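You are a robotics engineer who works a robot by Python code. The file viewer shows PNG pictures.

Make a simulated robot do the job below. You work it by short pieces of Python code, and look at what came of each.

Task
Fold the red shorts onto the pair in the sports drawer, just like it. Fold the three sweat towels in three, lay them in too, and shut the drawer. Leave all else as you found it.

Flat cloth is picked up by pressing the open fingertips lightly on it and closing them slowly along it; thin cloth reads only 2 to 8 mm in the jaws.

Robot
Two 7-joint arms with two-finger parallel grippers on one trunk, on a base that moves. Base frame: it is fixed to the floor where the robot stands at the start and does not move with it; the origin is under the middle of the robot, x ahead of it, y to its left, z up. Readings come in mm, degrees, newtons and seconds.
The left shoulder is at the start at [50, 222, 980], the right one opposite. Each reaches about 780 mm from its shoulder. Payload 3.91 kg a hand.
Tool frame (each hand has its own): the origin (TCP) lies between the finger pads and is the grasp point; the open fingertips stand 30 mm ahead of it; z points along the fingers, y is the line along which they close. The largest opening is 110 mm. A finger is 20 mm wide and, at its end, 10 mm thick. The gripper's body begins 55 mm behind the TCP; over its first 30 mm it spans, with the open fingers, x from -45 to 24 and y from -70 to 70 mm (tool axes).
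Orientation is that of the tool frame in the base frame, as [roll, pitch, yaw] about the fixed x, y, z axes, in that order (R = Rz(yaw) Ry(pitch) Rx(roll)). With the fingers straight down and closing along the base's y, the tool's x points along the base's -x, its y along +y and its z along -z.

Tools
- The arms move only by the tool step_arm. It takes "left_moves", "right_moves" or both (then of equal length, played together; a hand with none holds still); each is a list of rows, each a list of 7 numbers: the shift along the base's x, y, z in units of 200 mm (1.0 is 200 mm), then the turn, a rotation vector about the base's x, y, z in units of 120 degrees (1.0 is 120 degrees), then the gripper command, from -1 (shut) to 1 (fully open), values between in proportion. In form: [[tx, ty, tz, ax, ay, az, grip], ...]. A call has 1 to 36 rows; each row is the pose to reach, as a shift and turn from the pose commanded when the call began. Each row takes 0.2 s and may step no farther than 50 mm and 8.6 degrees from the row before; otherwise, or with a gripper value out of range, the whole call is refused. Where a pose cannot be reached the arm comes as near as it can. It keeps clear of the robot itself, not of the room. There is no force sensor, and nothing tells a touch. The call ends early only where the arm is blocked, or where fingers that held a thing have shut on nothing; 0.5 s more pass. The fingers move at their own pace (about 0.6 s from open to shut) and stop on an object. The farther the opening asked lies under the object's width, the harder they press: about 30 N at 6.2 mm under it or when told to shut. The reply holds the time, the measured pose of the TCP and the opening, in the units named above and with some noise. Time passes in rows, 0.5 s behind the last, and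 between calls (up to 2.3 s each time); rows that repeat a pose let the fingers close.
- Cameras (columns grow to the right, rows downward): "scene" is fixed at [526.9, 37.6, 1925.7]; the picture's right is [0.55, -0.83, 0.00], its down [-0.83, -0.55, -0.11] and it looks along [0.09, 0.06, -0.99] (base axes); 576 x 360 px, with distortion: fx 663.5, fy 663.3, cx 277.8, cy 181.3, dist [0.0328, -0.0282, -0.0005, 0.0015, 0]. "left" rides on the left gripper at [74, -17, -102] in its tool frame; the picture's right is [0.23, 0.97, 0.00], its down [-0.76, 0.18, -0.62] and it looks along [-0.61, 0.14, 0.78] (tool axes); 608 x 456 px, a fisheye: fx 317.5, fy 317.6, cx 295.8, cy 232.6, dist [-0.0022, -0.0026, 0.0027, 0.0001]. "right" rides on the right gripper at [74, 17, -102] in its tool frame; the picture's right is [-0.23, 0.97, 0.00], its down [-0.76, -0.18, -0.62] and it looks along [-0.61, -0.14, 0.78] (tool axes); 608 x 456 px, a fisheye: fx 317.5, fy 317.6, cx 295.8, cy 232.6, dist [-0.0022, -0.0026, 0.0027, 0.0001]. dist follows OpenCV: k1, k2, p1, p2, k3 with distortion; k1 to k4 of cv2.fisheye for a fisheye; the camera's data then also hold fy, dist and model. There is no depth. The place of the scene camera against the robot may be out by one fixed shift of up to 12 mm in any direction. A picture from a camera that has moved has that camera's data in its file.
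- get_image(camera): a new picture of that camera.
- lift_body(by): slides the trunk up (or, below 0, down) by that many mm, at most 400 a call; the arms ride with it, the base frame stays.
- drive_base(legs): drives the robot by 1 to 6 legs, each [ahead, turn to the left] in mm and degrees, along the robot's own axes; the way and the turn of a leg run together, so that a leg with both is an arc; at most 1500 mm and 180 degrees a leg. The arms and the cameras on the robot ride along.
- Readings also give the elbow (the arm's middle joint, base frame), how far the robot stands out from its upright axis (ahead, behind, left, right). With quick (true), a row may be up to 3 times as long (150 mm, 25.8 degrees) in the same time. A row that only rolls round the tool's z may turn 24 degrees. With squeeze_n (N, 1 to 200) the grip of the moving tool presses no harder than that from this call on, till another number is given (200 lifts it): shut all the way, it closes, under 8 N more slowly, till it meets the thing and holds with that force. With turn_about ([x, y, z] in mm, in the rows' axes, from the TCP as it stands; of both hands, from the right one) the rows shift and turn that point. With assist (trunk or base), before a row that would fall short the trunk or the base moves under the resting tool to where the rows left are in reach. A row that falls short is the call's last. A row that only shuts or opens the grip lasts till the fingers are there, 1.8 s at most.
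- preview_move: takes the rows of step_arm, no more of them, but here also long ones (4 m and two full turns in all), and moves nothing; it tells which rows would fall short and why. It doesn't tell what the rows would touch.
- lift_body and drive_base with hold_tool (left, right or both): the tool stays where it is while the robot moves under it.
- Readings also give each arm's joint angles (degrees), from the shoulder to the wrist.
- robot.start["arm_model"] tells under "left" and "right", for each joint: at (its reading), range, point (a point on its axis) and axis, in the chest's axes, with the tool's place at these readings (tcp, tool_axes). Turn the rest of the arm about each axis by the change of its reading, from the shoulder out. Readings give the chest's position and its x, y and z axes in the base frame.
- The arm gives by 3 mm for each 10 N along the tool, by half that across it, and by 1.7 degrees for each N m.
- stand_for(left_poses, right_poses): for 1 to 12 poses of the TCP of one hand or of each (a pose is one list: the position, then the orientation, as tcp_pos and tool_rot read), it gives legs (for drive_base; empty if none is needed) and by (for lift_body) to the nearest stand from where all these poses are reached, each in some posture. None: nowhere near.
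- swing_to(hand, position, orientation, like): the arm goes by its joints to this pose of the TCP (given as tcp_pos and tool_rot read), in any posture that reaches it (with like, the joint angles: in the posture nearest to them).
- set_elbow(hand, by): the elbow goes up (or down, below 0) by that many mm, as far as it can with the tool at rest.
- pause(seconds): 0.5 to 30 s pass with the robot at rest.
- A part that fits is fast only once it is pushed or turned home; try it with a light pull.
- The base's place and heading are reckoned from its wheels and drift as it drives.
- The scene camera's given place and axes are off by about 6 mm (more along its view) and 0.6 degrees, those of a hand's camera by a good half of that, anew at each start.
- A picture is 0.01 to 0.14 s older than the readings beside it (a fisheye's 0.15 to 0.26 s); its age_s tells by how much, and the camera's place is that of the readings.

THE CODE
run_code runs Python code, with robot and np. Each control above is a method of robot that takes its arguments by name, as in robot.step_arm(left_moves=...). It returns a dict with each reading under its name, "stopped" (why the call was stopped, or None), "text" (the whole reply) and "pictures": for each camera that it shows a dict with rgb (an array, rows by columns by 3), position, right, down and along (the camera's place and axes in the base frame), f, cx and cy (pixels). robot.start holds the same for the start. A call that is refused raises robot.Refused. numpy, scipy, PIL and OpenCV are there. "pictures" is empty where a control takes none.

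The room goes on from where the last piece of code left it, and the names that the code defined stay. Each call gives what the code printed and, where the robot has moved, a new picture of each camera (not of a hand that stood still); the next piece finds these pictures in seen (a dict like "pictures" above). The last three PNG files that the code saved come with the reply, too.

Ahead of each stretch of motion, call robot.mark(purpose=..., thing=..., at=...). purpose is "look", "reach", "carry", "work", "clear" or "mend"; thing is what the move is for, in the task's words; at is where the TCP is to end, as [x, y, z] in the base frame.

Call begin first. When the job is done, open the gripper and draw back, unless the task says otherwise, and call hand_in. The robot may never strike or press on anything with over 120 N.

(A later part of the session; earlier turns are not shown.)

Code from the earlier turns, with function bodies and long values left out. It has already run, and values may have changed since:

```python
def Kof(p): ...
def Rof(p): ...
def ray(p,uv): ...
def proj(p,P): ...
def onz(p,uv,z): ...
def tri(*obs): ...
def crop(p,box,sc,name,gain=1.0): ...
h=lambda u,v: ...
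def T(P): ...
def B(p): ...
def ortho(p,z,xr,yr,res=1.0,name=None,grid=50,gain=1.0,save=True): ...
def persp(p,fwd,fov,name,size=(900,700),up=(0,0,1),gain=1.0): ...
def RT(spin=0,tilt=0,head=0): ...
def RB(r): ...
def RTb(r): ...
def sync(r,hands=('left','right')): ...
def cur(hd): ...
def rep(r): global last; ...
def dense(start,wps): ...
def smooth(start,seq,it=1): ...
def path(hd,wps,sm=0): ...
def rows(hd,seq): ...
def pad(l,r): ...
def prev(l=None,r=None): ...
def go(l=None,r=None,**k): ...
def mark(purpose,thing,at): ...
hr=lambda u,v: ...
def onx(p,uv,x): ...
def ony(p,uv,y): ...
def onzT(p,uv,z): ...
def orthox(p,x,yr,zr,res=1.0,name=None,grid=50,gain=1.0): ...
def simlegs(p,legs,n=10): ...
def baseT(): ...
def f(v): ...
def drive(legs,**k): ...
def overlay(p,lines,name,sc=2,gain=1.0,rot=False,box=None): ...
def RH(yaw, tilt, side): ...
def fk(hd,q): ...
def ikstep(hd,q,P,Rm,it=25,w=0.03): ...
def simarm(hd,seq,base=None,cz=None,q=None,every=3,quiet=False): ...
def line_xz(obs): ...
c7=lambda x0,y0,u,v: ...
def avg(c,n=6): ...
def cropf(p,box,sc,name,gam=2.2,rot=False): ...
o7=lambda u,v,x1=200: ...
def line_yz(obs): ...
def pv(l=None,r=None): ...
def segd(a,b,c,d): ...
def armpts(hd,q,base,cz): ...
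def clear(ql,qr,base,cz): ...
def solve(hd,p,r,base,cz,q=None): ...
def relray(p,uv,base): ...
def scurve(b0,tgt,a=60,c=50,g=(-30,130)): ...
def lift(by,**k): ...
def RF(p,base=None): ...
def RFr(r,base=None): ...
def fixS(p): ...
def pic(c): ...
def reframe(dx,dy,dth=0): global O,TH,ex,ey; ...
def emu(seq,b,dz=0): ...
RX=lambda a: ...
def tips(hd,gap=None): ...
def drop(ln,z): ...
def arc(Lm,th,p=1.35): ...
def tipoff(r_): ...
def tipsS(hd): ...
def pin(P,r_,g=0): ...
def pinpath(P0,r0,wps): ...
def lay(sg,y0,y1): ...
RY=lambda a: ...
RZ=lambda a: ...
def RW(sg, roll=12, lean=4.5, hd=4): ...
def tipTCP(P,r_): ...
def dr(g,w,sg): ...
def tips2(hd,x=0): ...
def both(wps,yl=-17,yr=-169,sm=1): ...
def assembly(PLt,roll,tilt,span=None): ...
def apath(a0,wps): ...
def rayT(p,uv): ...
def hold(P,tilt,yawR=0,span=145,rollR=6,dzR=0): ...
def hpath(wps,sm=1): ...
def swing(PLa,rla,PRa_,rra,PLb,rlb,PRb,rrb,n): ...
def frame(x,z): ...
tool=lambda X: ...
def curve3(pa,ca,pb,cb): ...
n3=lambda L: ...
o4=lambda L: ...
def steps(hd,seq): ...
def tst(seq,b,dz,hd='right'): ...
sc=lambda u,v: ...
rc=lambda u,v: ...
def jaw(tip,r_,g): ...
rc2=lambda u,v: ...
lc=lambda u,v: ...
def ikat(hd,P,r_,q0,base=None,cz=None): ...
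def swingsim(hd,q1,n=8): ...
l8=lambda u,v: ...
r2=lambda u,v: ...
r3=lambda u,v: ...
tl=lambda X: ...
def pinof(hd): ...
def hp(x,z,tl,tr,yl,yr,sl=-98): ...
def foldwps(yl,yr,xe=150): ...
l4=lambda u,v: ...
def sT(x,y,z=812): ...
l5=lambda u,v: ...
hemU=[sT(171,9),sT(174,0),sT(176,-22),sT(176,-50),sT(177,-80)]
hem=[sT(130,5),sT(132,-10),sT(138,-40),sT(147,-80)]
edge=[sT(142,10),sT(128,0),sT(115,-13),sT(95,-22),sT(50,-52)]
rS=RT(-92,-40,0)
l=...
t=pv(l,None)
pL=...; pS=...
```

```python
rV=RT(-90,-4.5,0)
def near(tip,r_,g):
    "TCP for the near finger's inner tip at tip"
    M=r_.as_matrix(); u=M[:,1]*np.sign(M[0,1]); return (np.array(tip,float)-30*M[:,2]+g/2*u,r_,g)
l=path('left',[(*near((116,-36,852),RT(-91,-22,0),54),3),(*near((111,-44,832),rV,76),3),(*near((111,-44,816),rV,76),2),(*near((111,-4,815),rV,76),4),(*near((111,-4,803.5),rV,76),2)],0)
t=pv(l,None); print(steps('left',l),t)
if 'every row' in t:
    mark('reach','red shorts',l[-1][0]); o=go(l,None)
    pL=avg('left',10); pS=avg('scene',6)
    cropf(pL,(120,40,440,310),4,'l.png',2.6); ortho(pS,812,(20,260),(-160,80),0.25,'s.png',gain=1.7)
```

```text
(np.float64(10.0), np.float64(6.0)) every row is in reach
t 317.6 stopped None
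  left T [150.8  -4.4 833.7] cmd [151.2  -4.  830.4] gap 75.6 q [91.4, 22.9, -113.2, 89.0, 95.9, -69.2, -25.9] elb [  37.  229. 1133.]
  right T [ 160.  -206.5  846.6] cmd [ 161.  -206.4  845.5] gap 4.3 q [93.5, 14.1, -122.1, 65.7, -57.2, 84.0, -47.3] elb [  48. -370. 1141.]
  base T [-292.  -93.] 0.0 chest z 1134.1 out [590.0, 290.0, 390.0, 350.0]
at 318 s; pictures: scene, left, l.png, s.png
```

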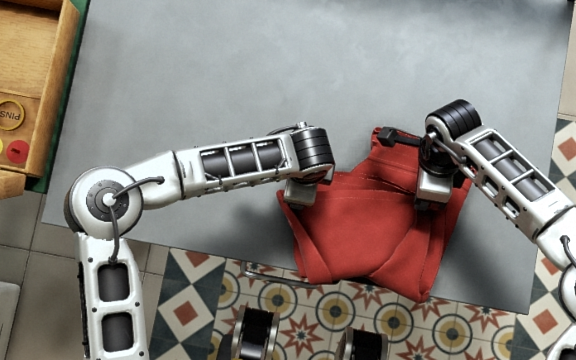

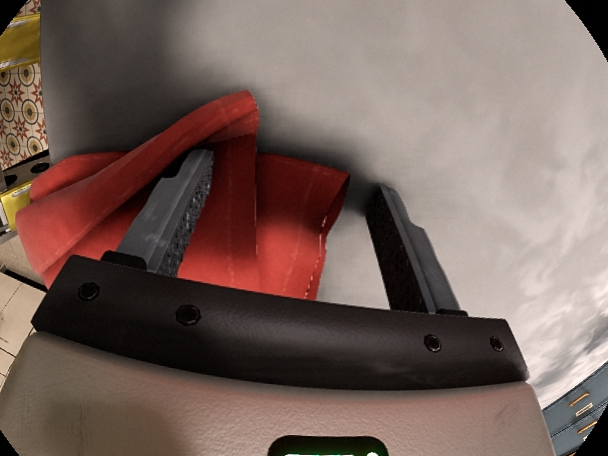

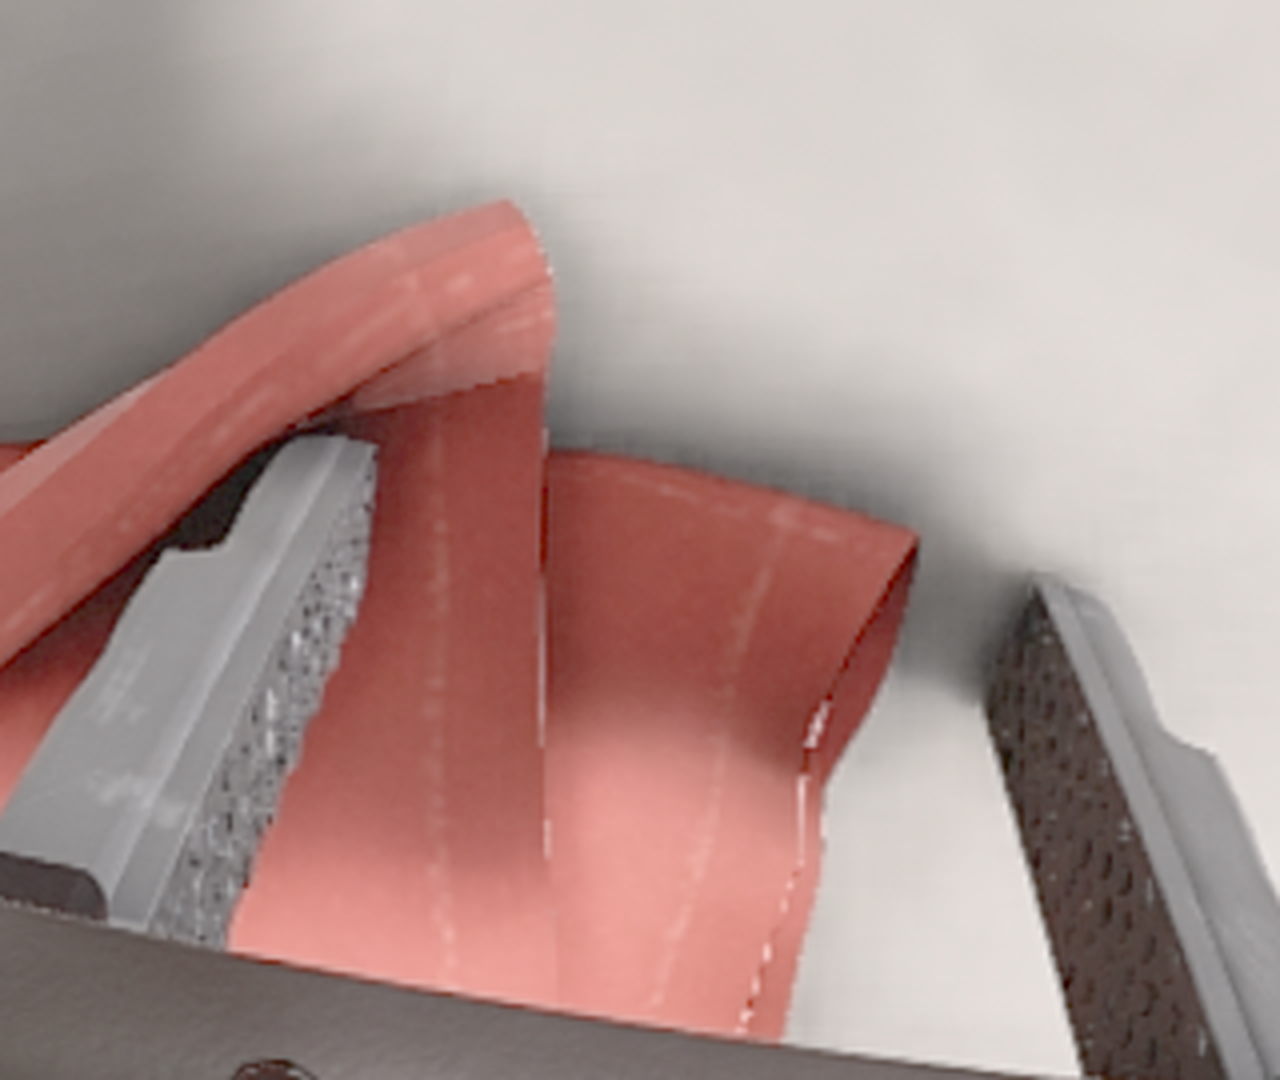

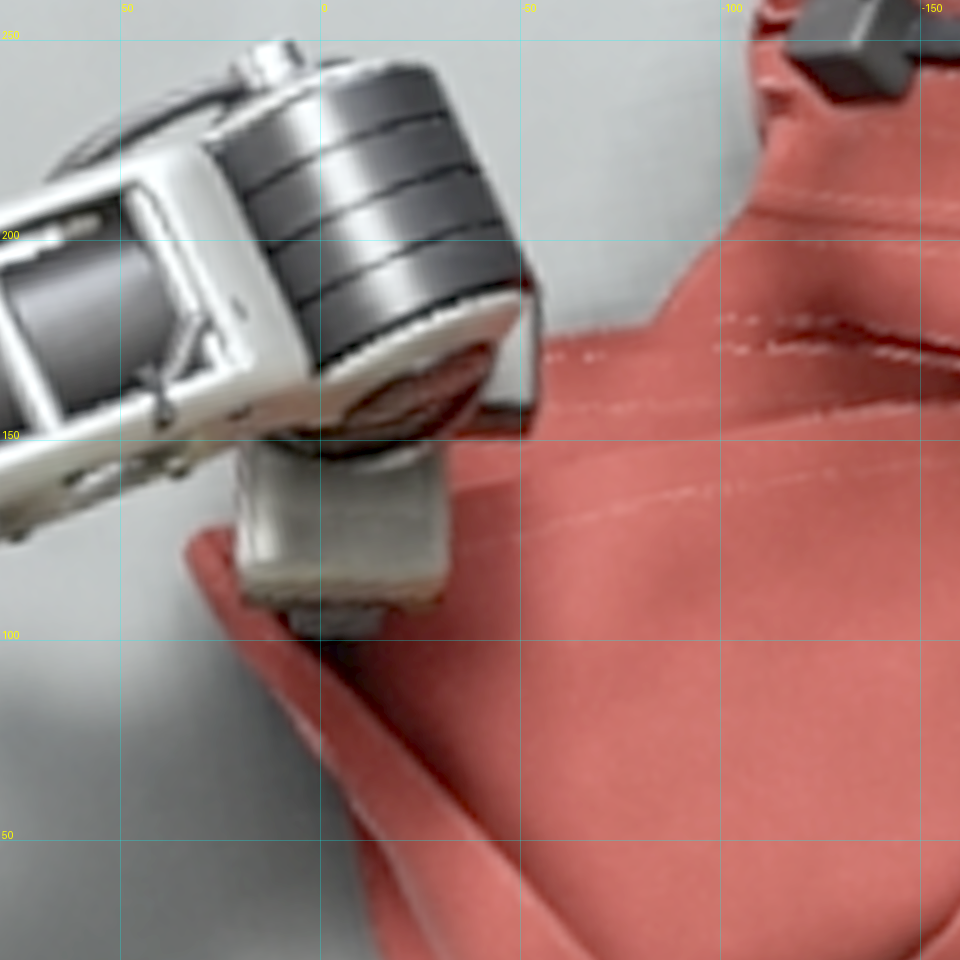

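```python
l=path('left',[(*near((111,-4,804.3),rV,60),3),(*near((111,-4,803.8),rV,30),5),(*near((111,-4,804),rV,0),5),(None,None,0,1)],0)
o=go(l,None)
pL=avg('left',10); pS=avg('scene',6)
cropf(pL,(150,40,470,310),4,'l.png',2.6)
```

```text
t 320.6 stopped None
  left T [114.2  -5.1 835.9] cmd [113.4  -4.  833.9] gap 4.3 q [93.9, 25.4, -115.2, 99.1, 94.2, -67.4, -18.5] elb [  33.  241. 1141.]
  right T [ 160.4 -206.2  846. ] cmd [ 161.  -206.4  845.5] gap 4.3 q [93.9, 14.1, -122.2, 65.9, -56.9, 84.2, -47.3] elb [  48. -370. 1140.]
  base T [-292.  -93.] 0.0 chest z 1131.3 out [590.0, 290.0, 400.0, 350.0]
at 325 s; pictures: scene, left, l.png
```

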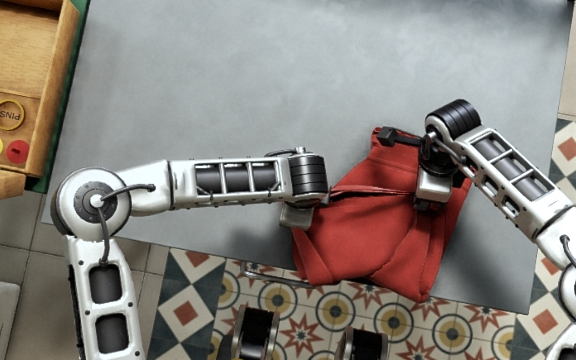

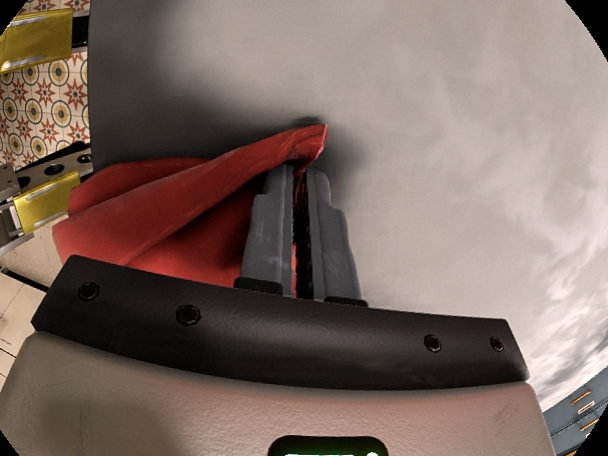

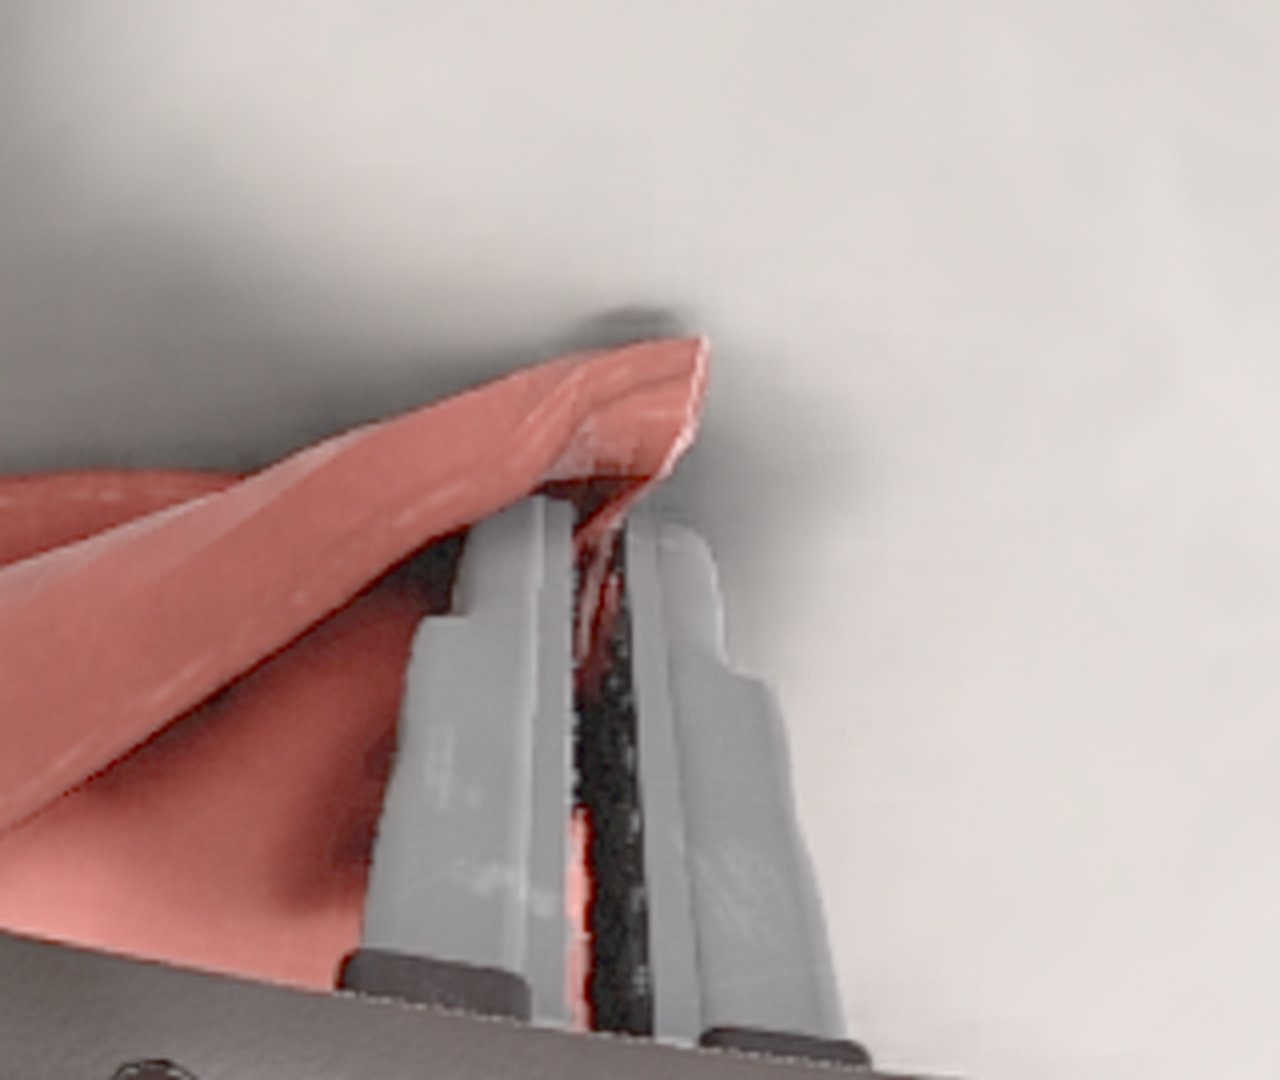

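```python
def hp2(xl,yl,zl,xr,yr,zr,tl,tr,rl=-5,rr=-4): return pin((xl,yl,zl),RX(rl)*RT(-90,tl,0)),pin((xr,yr,zr),RX(rr)*RT(-90,tr,0))
l,r=hpath([(hp2(108,-4,850,135,-212,862,-6,-18),3),(hp2(90,-12,980,95,-225,995,-2,-6),5),(hp2(125,-32,1150,125,-247,1168,10,8,-8,-8),8)],1)
t=pv(l,r); print(steps('left',l),steps('right',r),t)
if 'every row' in t:
    mark('mend','red shorts',r[-1][0]); o=go(l,r)
    pR=avg('right',5); pL=avg('left',8); pS=avg('scene',6)
    cropf(pR,(100,0,500,300),3,'r.png',2.2); cropf(pL,(120,20,460,330),4,'l.png',2.4); ortho(pS,804,(-80,380),(-440,100),0.5,'s.png',gain=1.7)
```

```text
(np.float64(26.4), np.float64(1.7)) (np.float64(28.4), np.float64(2.4)) every row is in reach
t 328.9 stopped None
  left T [ 119.7  -29.4 1176. ] cmd [ 120.5  -28.4 1175.4] gap 4.3 q [125.9, 28.4, -91.8, 95.3, 116.9, -90.8, -20.2] elb [ -24.  254. 1292.]
  right T [ 121.4 -242.2 1192.8] cmd [ 121.4 -243.4 1193.5] gap 4.3 q [140.7, 30.3, -110.4, 93.3, -58.1, 98.4, -34.9] elb [ -71. -448. 1335.]
  base T [-292.  -93.] 0.0 chest z 1133.3 out [460.0, 290.0, 400.0, 430.0]
at 330 s; pictures: scene, right, left, r.png, l.png, s.png
```

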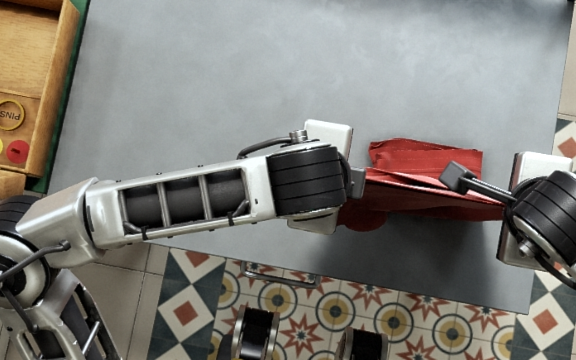

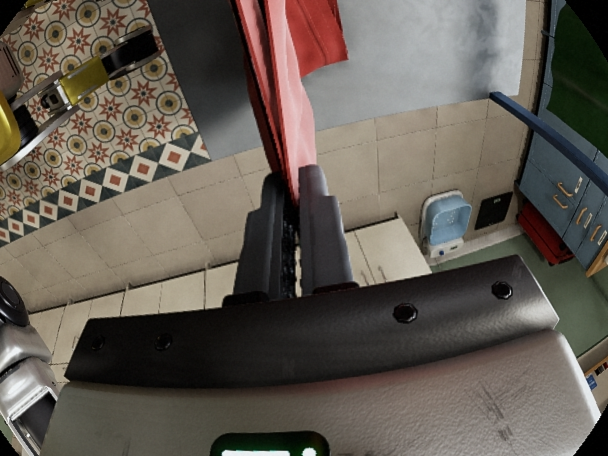

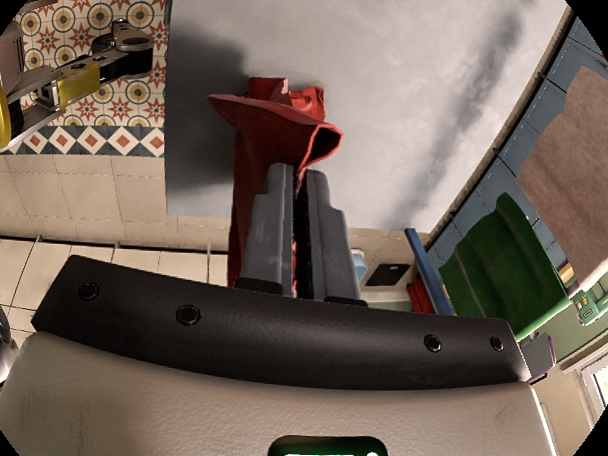

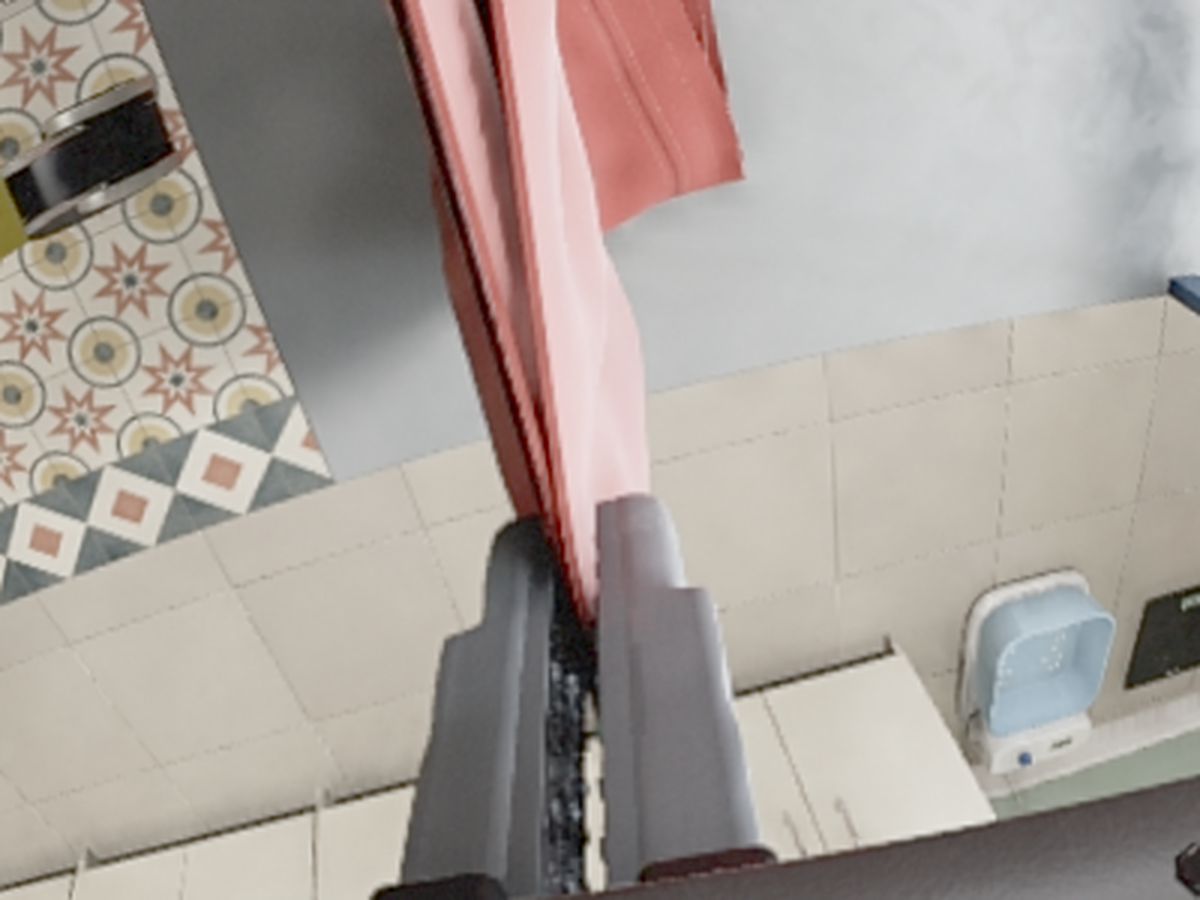

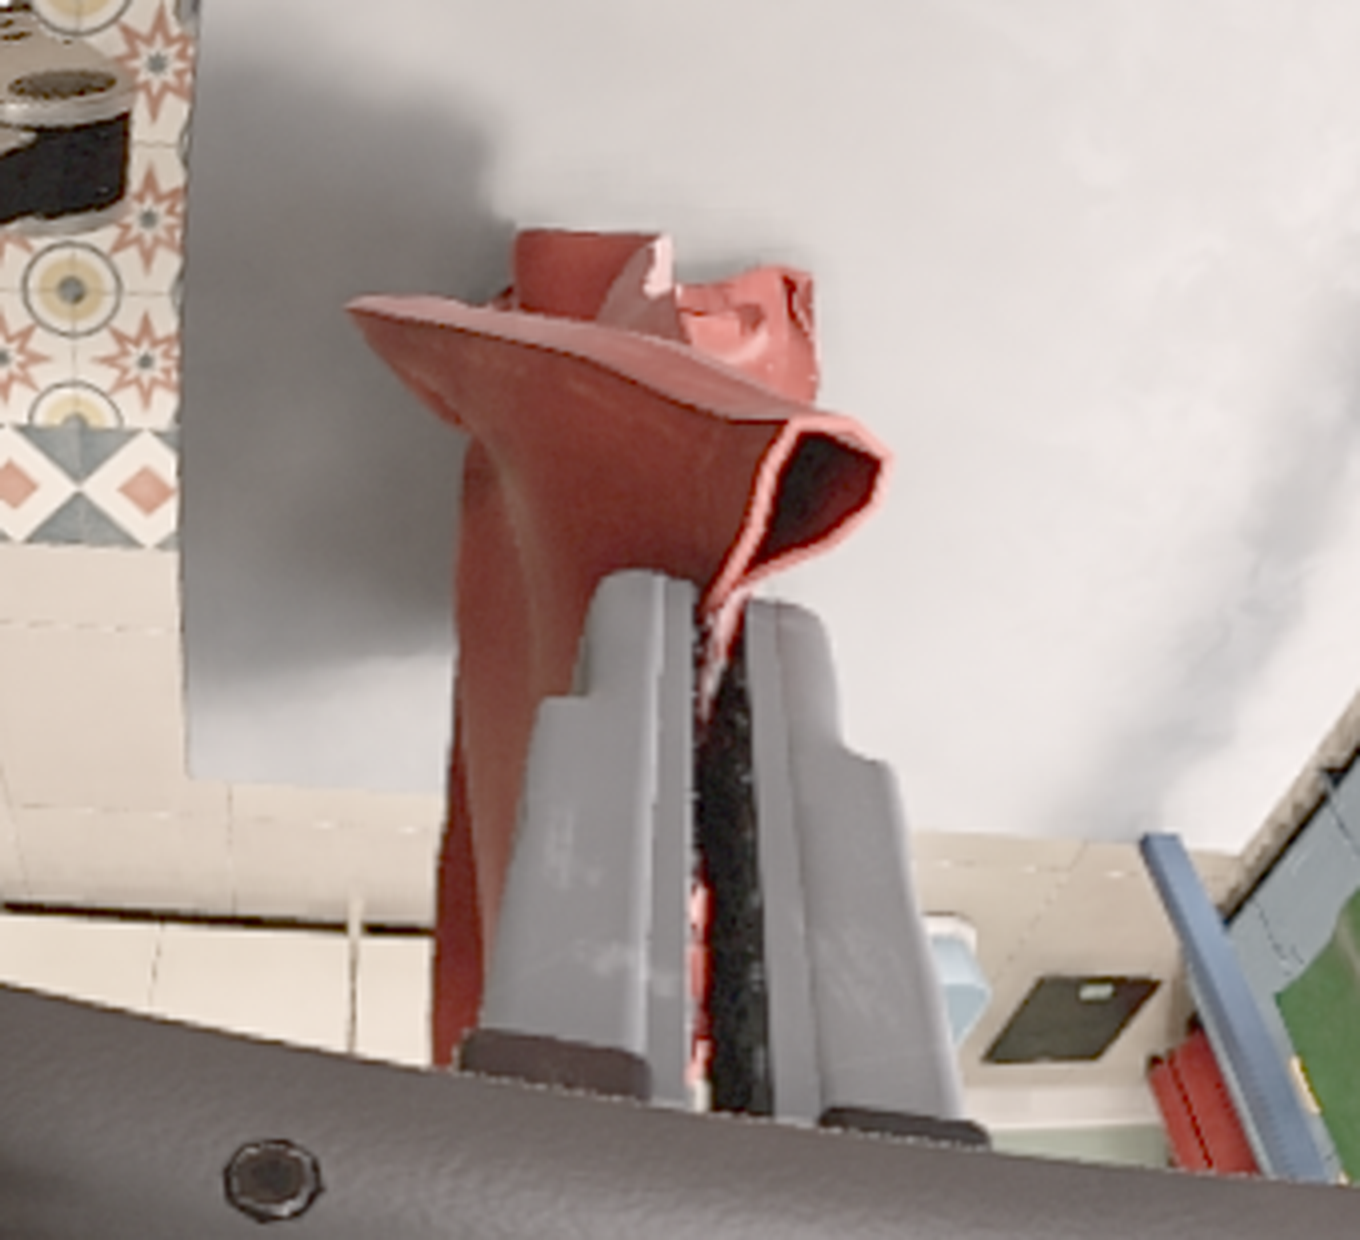

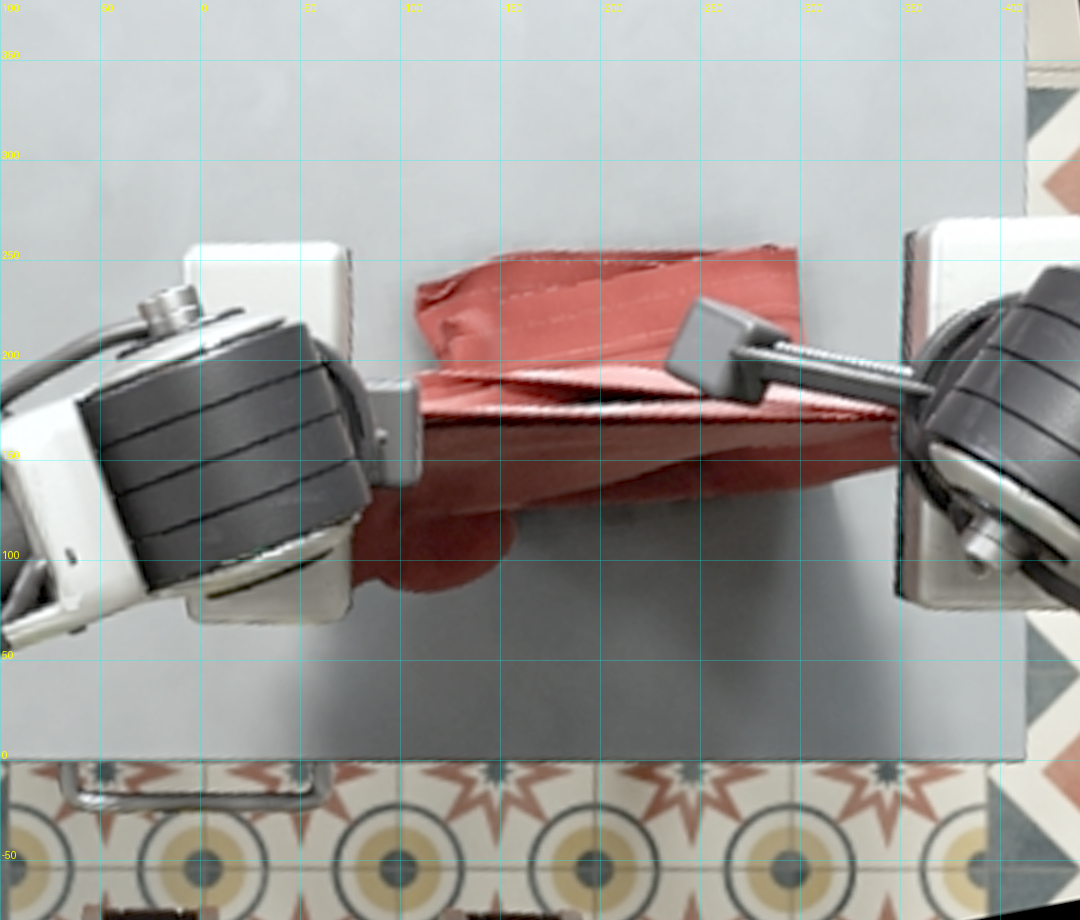

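```python
mark('mend','red shorts',(300,-245,1320))
lift(100)
l,r=hpath([(hp2(190,-34,1296,190,-249,1306,18,16,-8,-6),4),(hp2(315,-36,1296,315,-251,1304,30,28,-8,-6),6)],1)
t=pv(l,r); print(steps('left',l),steps('right',r),t)
if 'every row' in t:
    o=go(l,r)
    pR=avg('right',5); pL=avg('left',8); pS=avg('scene',6)
    cropf(pR,(100,0,500,300),3,'r.png',2.2); cropf(pL,(100,20,440,330),4,'l.png',2.4); cropf(pS,(250,0,576,240),4,'s.png',2.0)
```

```text
t 331.9 stopped None
  left T [ 119.8  -29.6 1275.2] cmd [ 119.8  -29.6 1275.2] gap 4.3 q [126.3, 28.4, -92.3, 95.5, 117.1, -90.3, -20.2] elb [ -26.  255. 1393.]
  right T [ 121.8 -242.5 1291.5] cmd [ 121.8 -242.5 1291.5] gap 4.3 q [140.7, 30.3, -110.5, 93.3, -58.0, 98.4, -34.9] elb [ -71. -448. 1434.]
  base T [-292.  -93.] 0.0 chest z 1232.6 out [460.0, 290.0, 410.0, 430.0]
(np.float64(20.0), np.float64(2.0)) (np.float64(20.0), np.float64(2.1)) every row is in reach
t 335.1 stopped None
  left T [ 301.7  -33.6 1317.8] cmd [ 302.   -32.9 1318.3] gap 4.0 q [122.0, 12.5, -96.5, 57.1, 99.9, -81.1, -42.4] elb [   7.  176. 1388.]
  right T [ 302.6 -247.8 1326.7] cmd [ 302.8 -248.6 1326.8] gap 4.3 q [129.9, 17.3, -111.8, 57.4, -74.7, 84.1, -55.8] elb [ -18. -385. 1414.]
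  base T [-292.  -93.] 0.0 chest z 1233.6 out [620.0, 290.0, 330.0, 370.0]
at 339 s; pictures: scene, right, left, r.png, l.png, s.png
```

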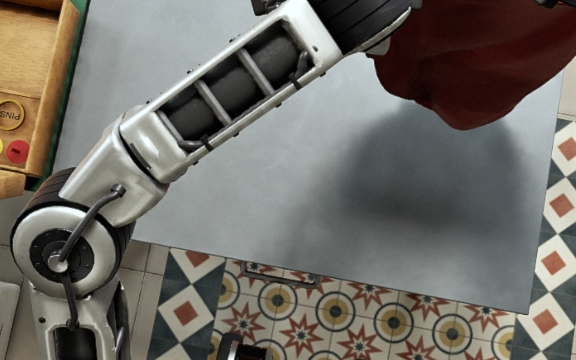

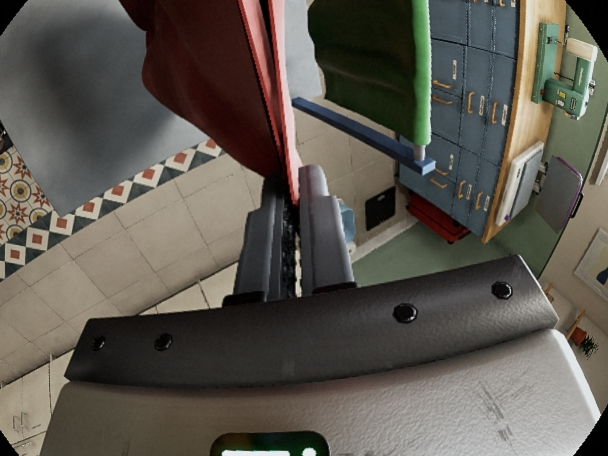

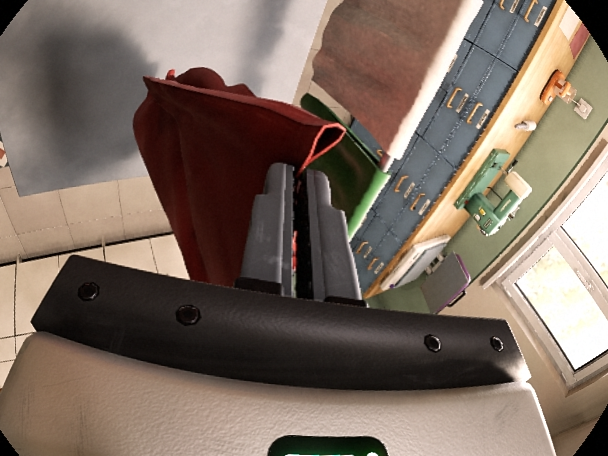

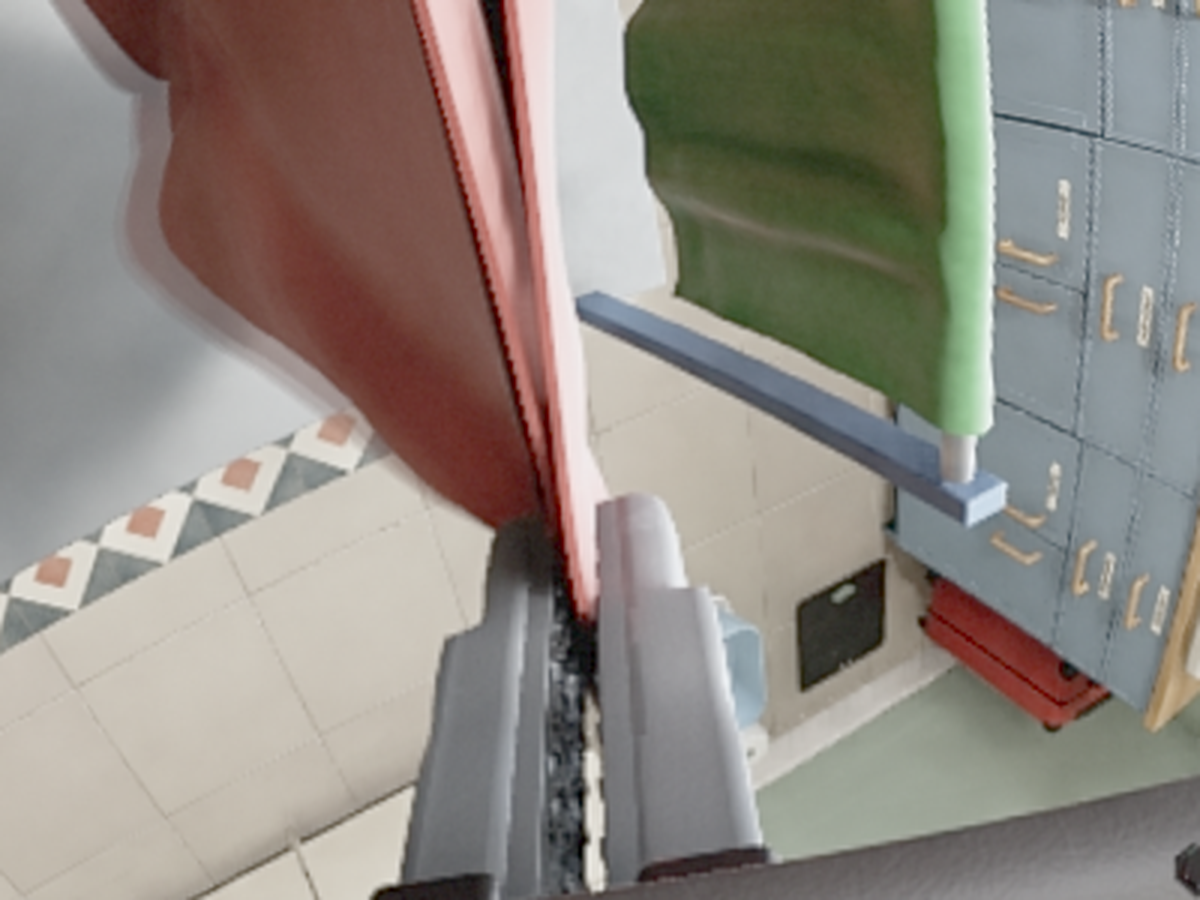

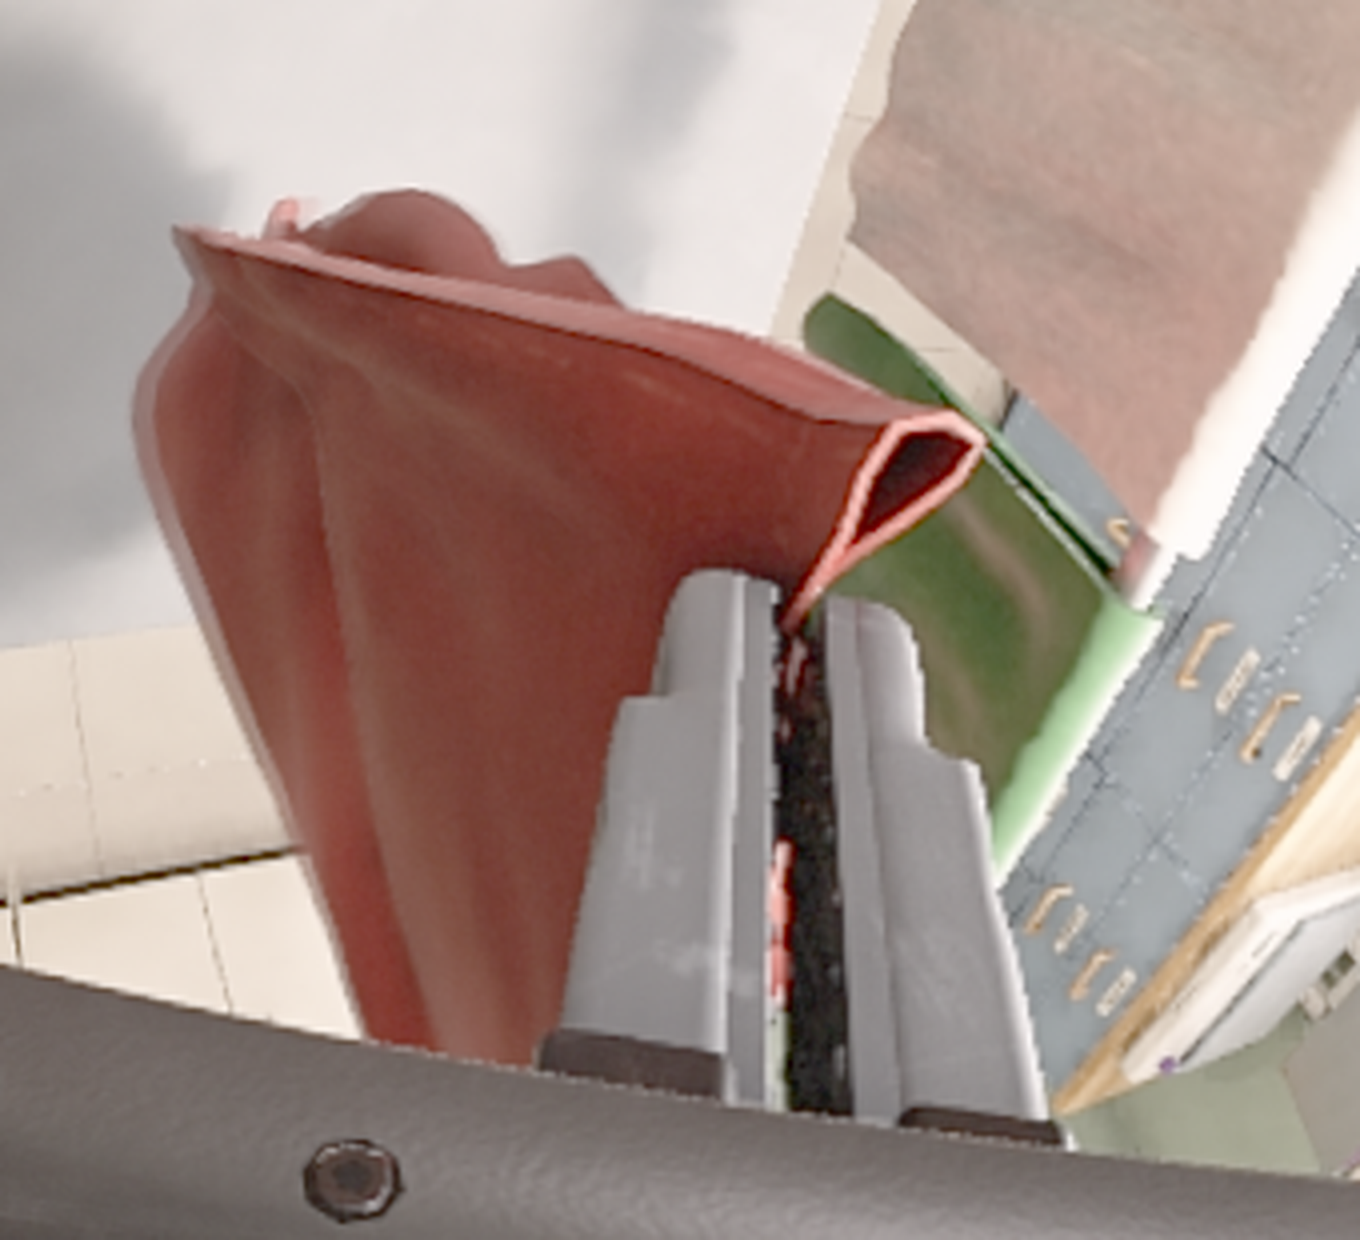

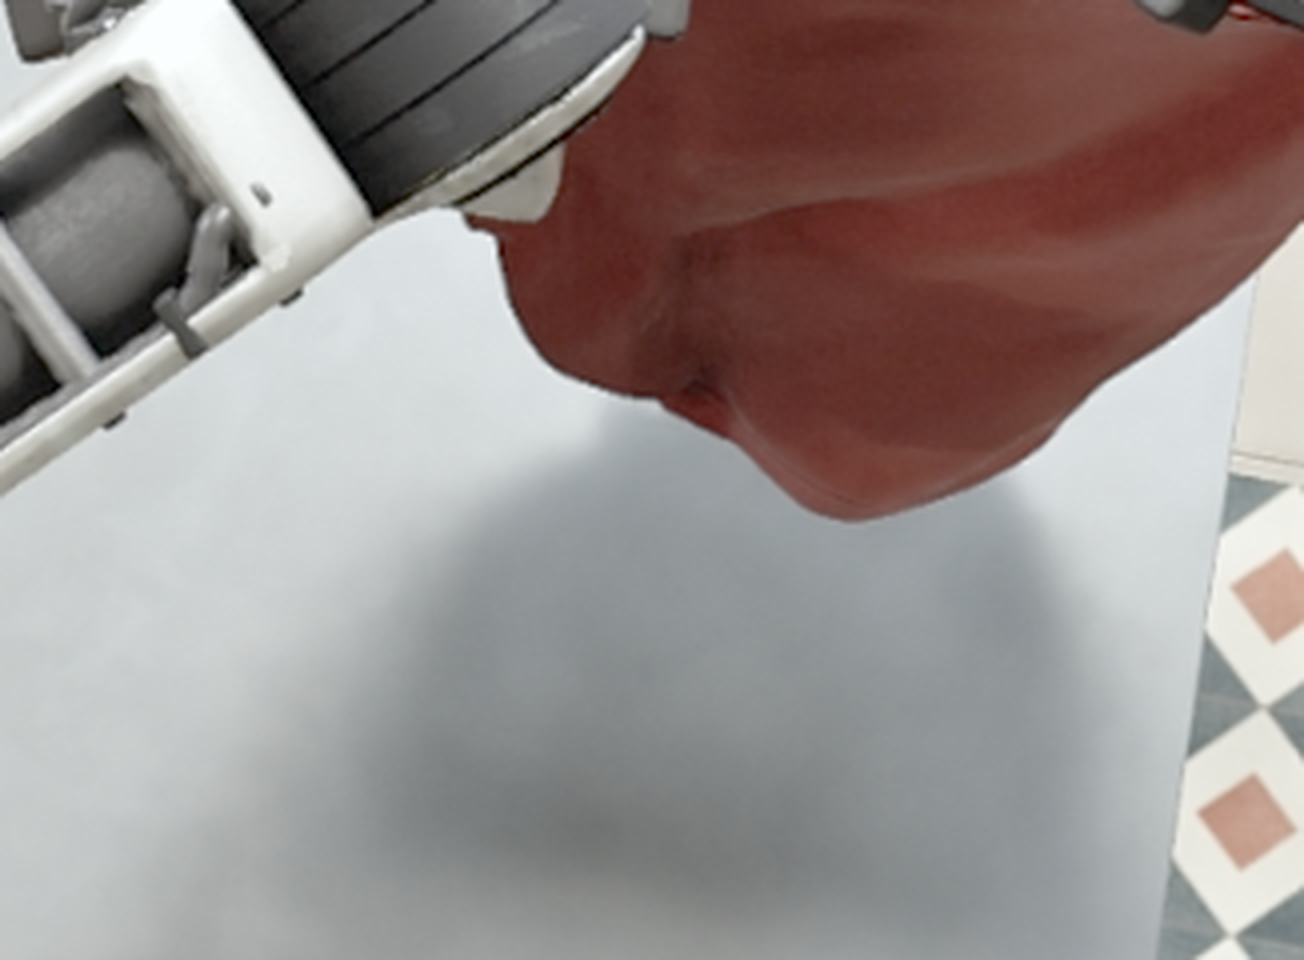

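```python
l,r=hpath([(hp2(292,-36,1256,292,-251,1254,28,26,-7,-5),3),(hp2(190,-42,1196,190,-257,1190,18,16,-6,-4),7),(hp2(85,-48,1125,85,-263,1120,8,6,-5,-3),7)],1)
t=pv(l,r); print(steps('left',l),steps('right',r),t)
if 'every row' in t:
    mark('work','red shorts',r[-1][0]); o=go(l,r)
    pR=avg('right',5); pL=avg('left',8); pS=avg('scene',6)
    cropf(pR,(100,0,500,300),3,'r.png',2.2); cropf(pL,(120,20,460,330),4,'l.png',2.4); ortho(pS,804,(-80,380),(-440,100),0.5,'s.png',gain=1.7)
```

```text
(np.float64(17.5), np.float64(1.4)) (np.float64(18.1), np.float64(1.4)) every row is in reach
t 343.0 stopped None
  left T [  81.3  -45.5 1151.7] cmd [  81.4  -45.8 1150.6] gap 4.0 q [117.8, 28.3, -99.1, 113.8, 106.2, -78.5, -6.1] elb [  -3.  254. 1358.]
  right T [  82.4 -261.  1147.4] cmd [  82.3 -261.6 1145.8] gap 4.3 q [132.3, 43.3, -117.6, 119.9, -69.7, 79.4, -21.9] elb [ -70. -505. 1381.]
  base T [-292.  -93.] 0.0 chest z 1233.7 out [430.0, 290.0, 410.0, 480.0]
at 344 s; pictures: scene, right, left, r.png, l.png, s.png
```

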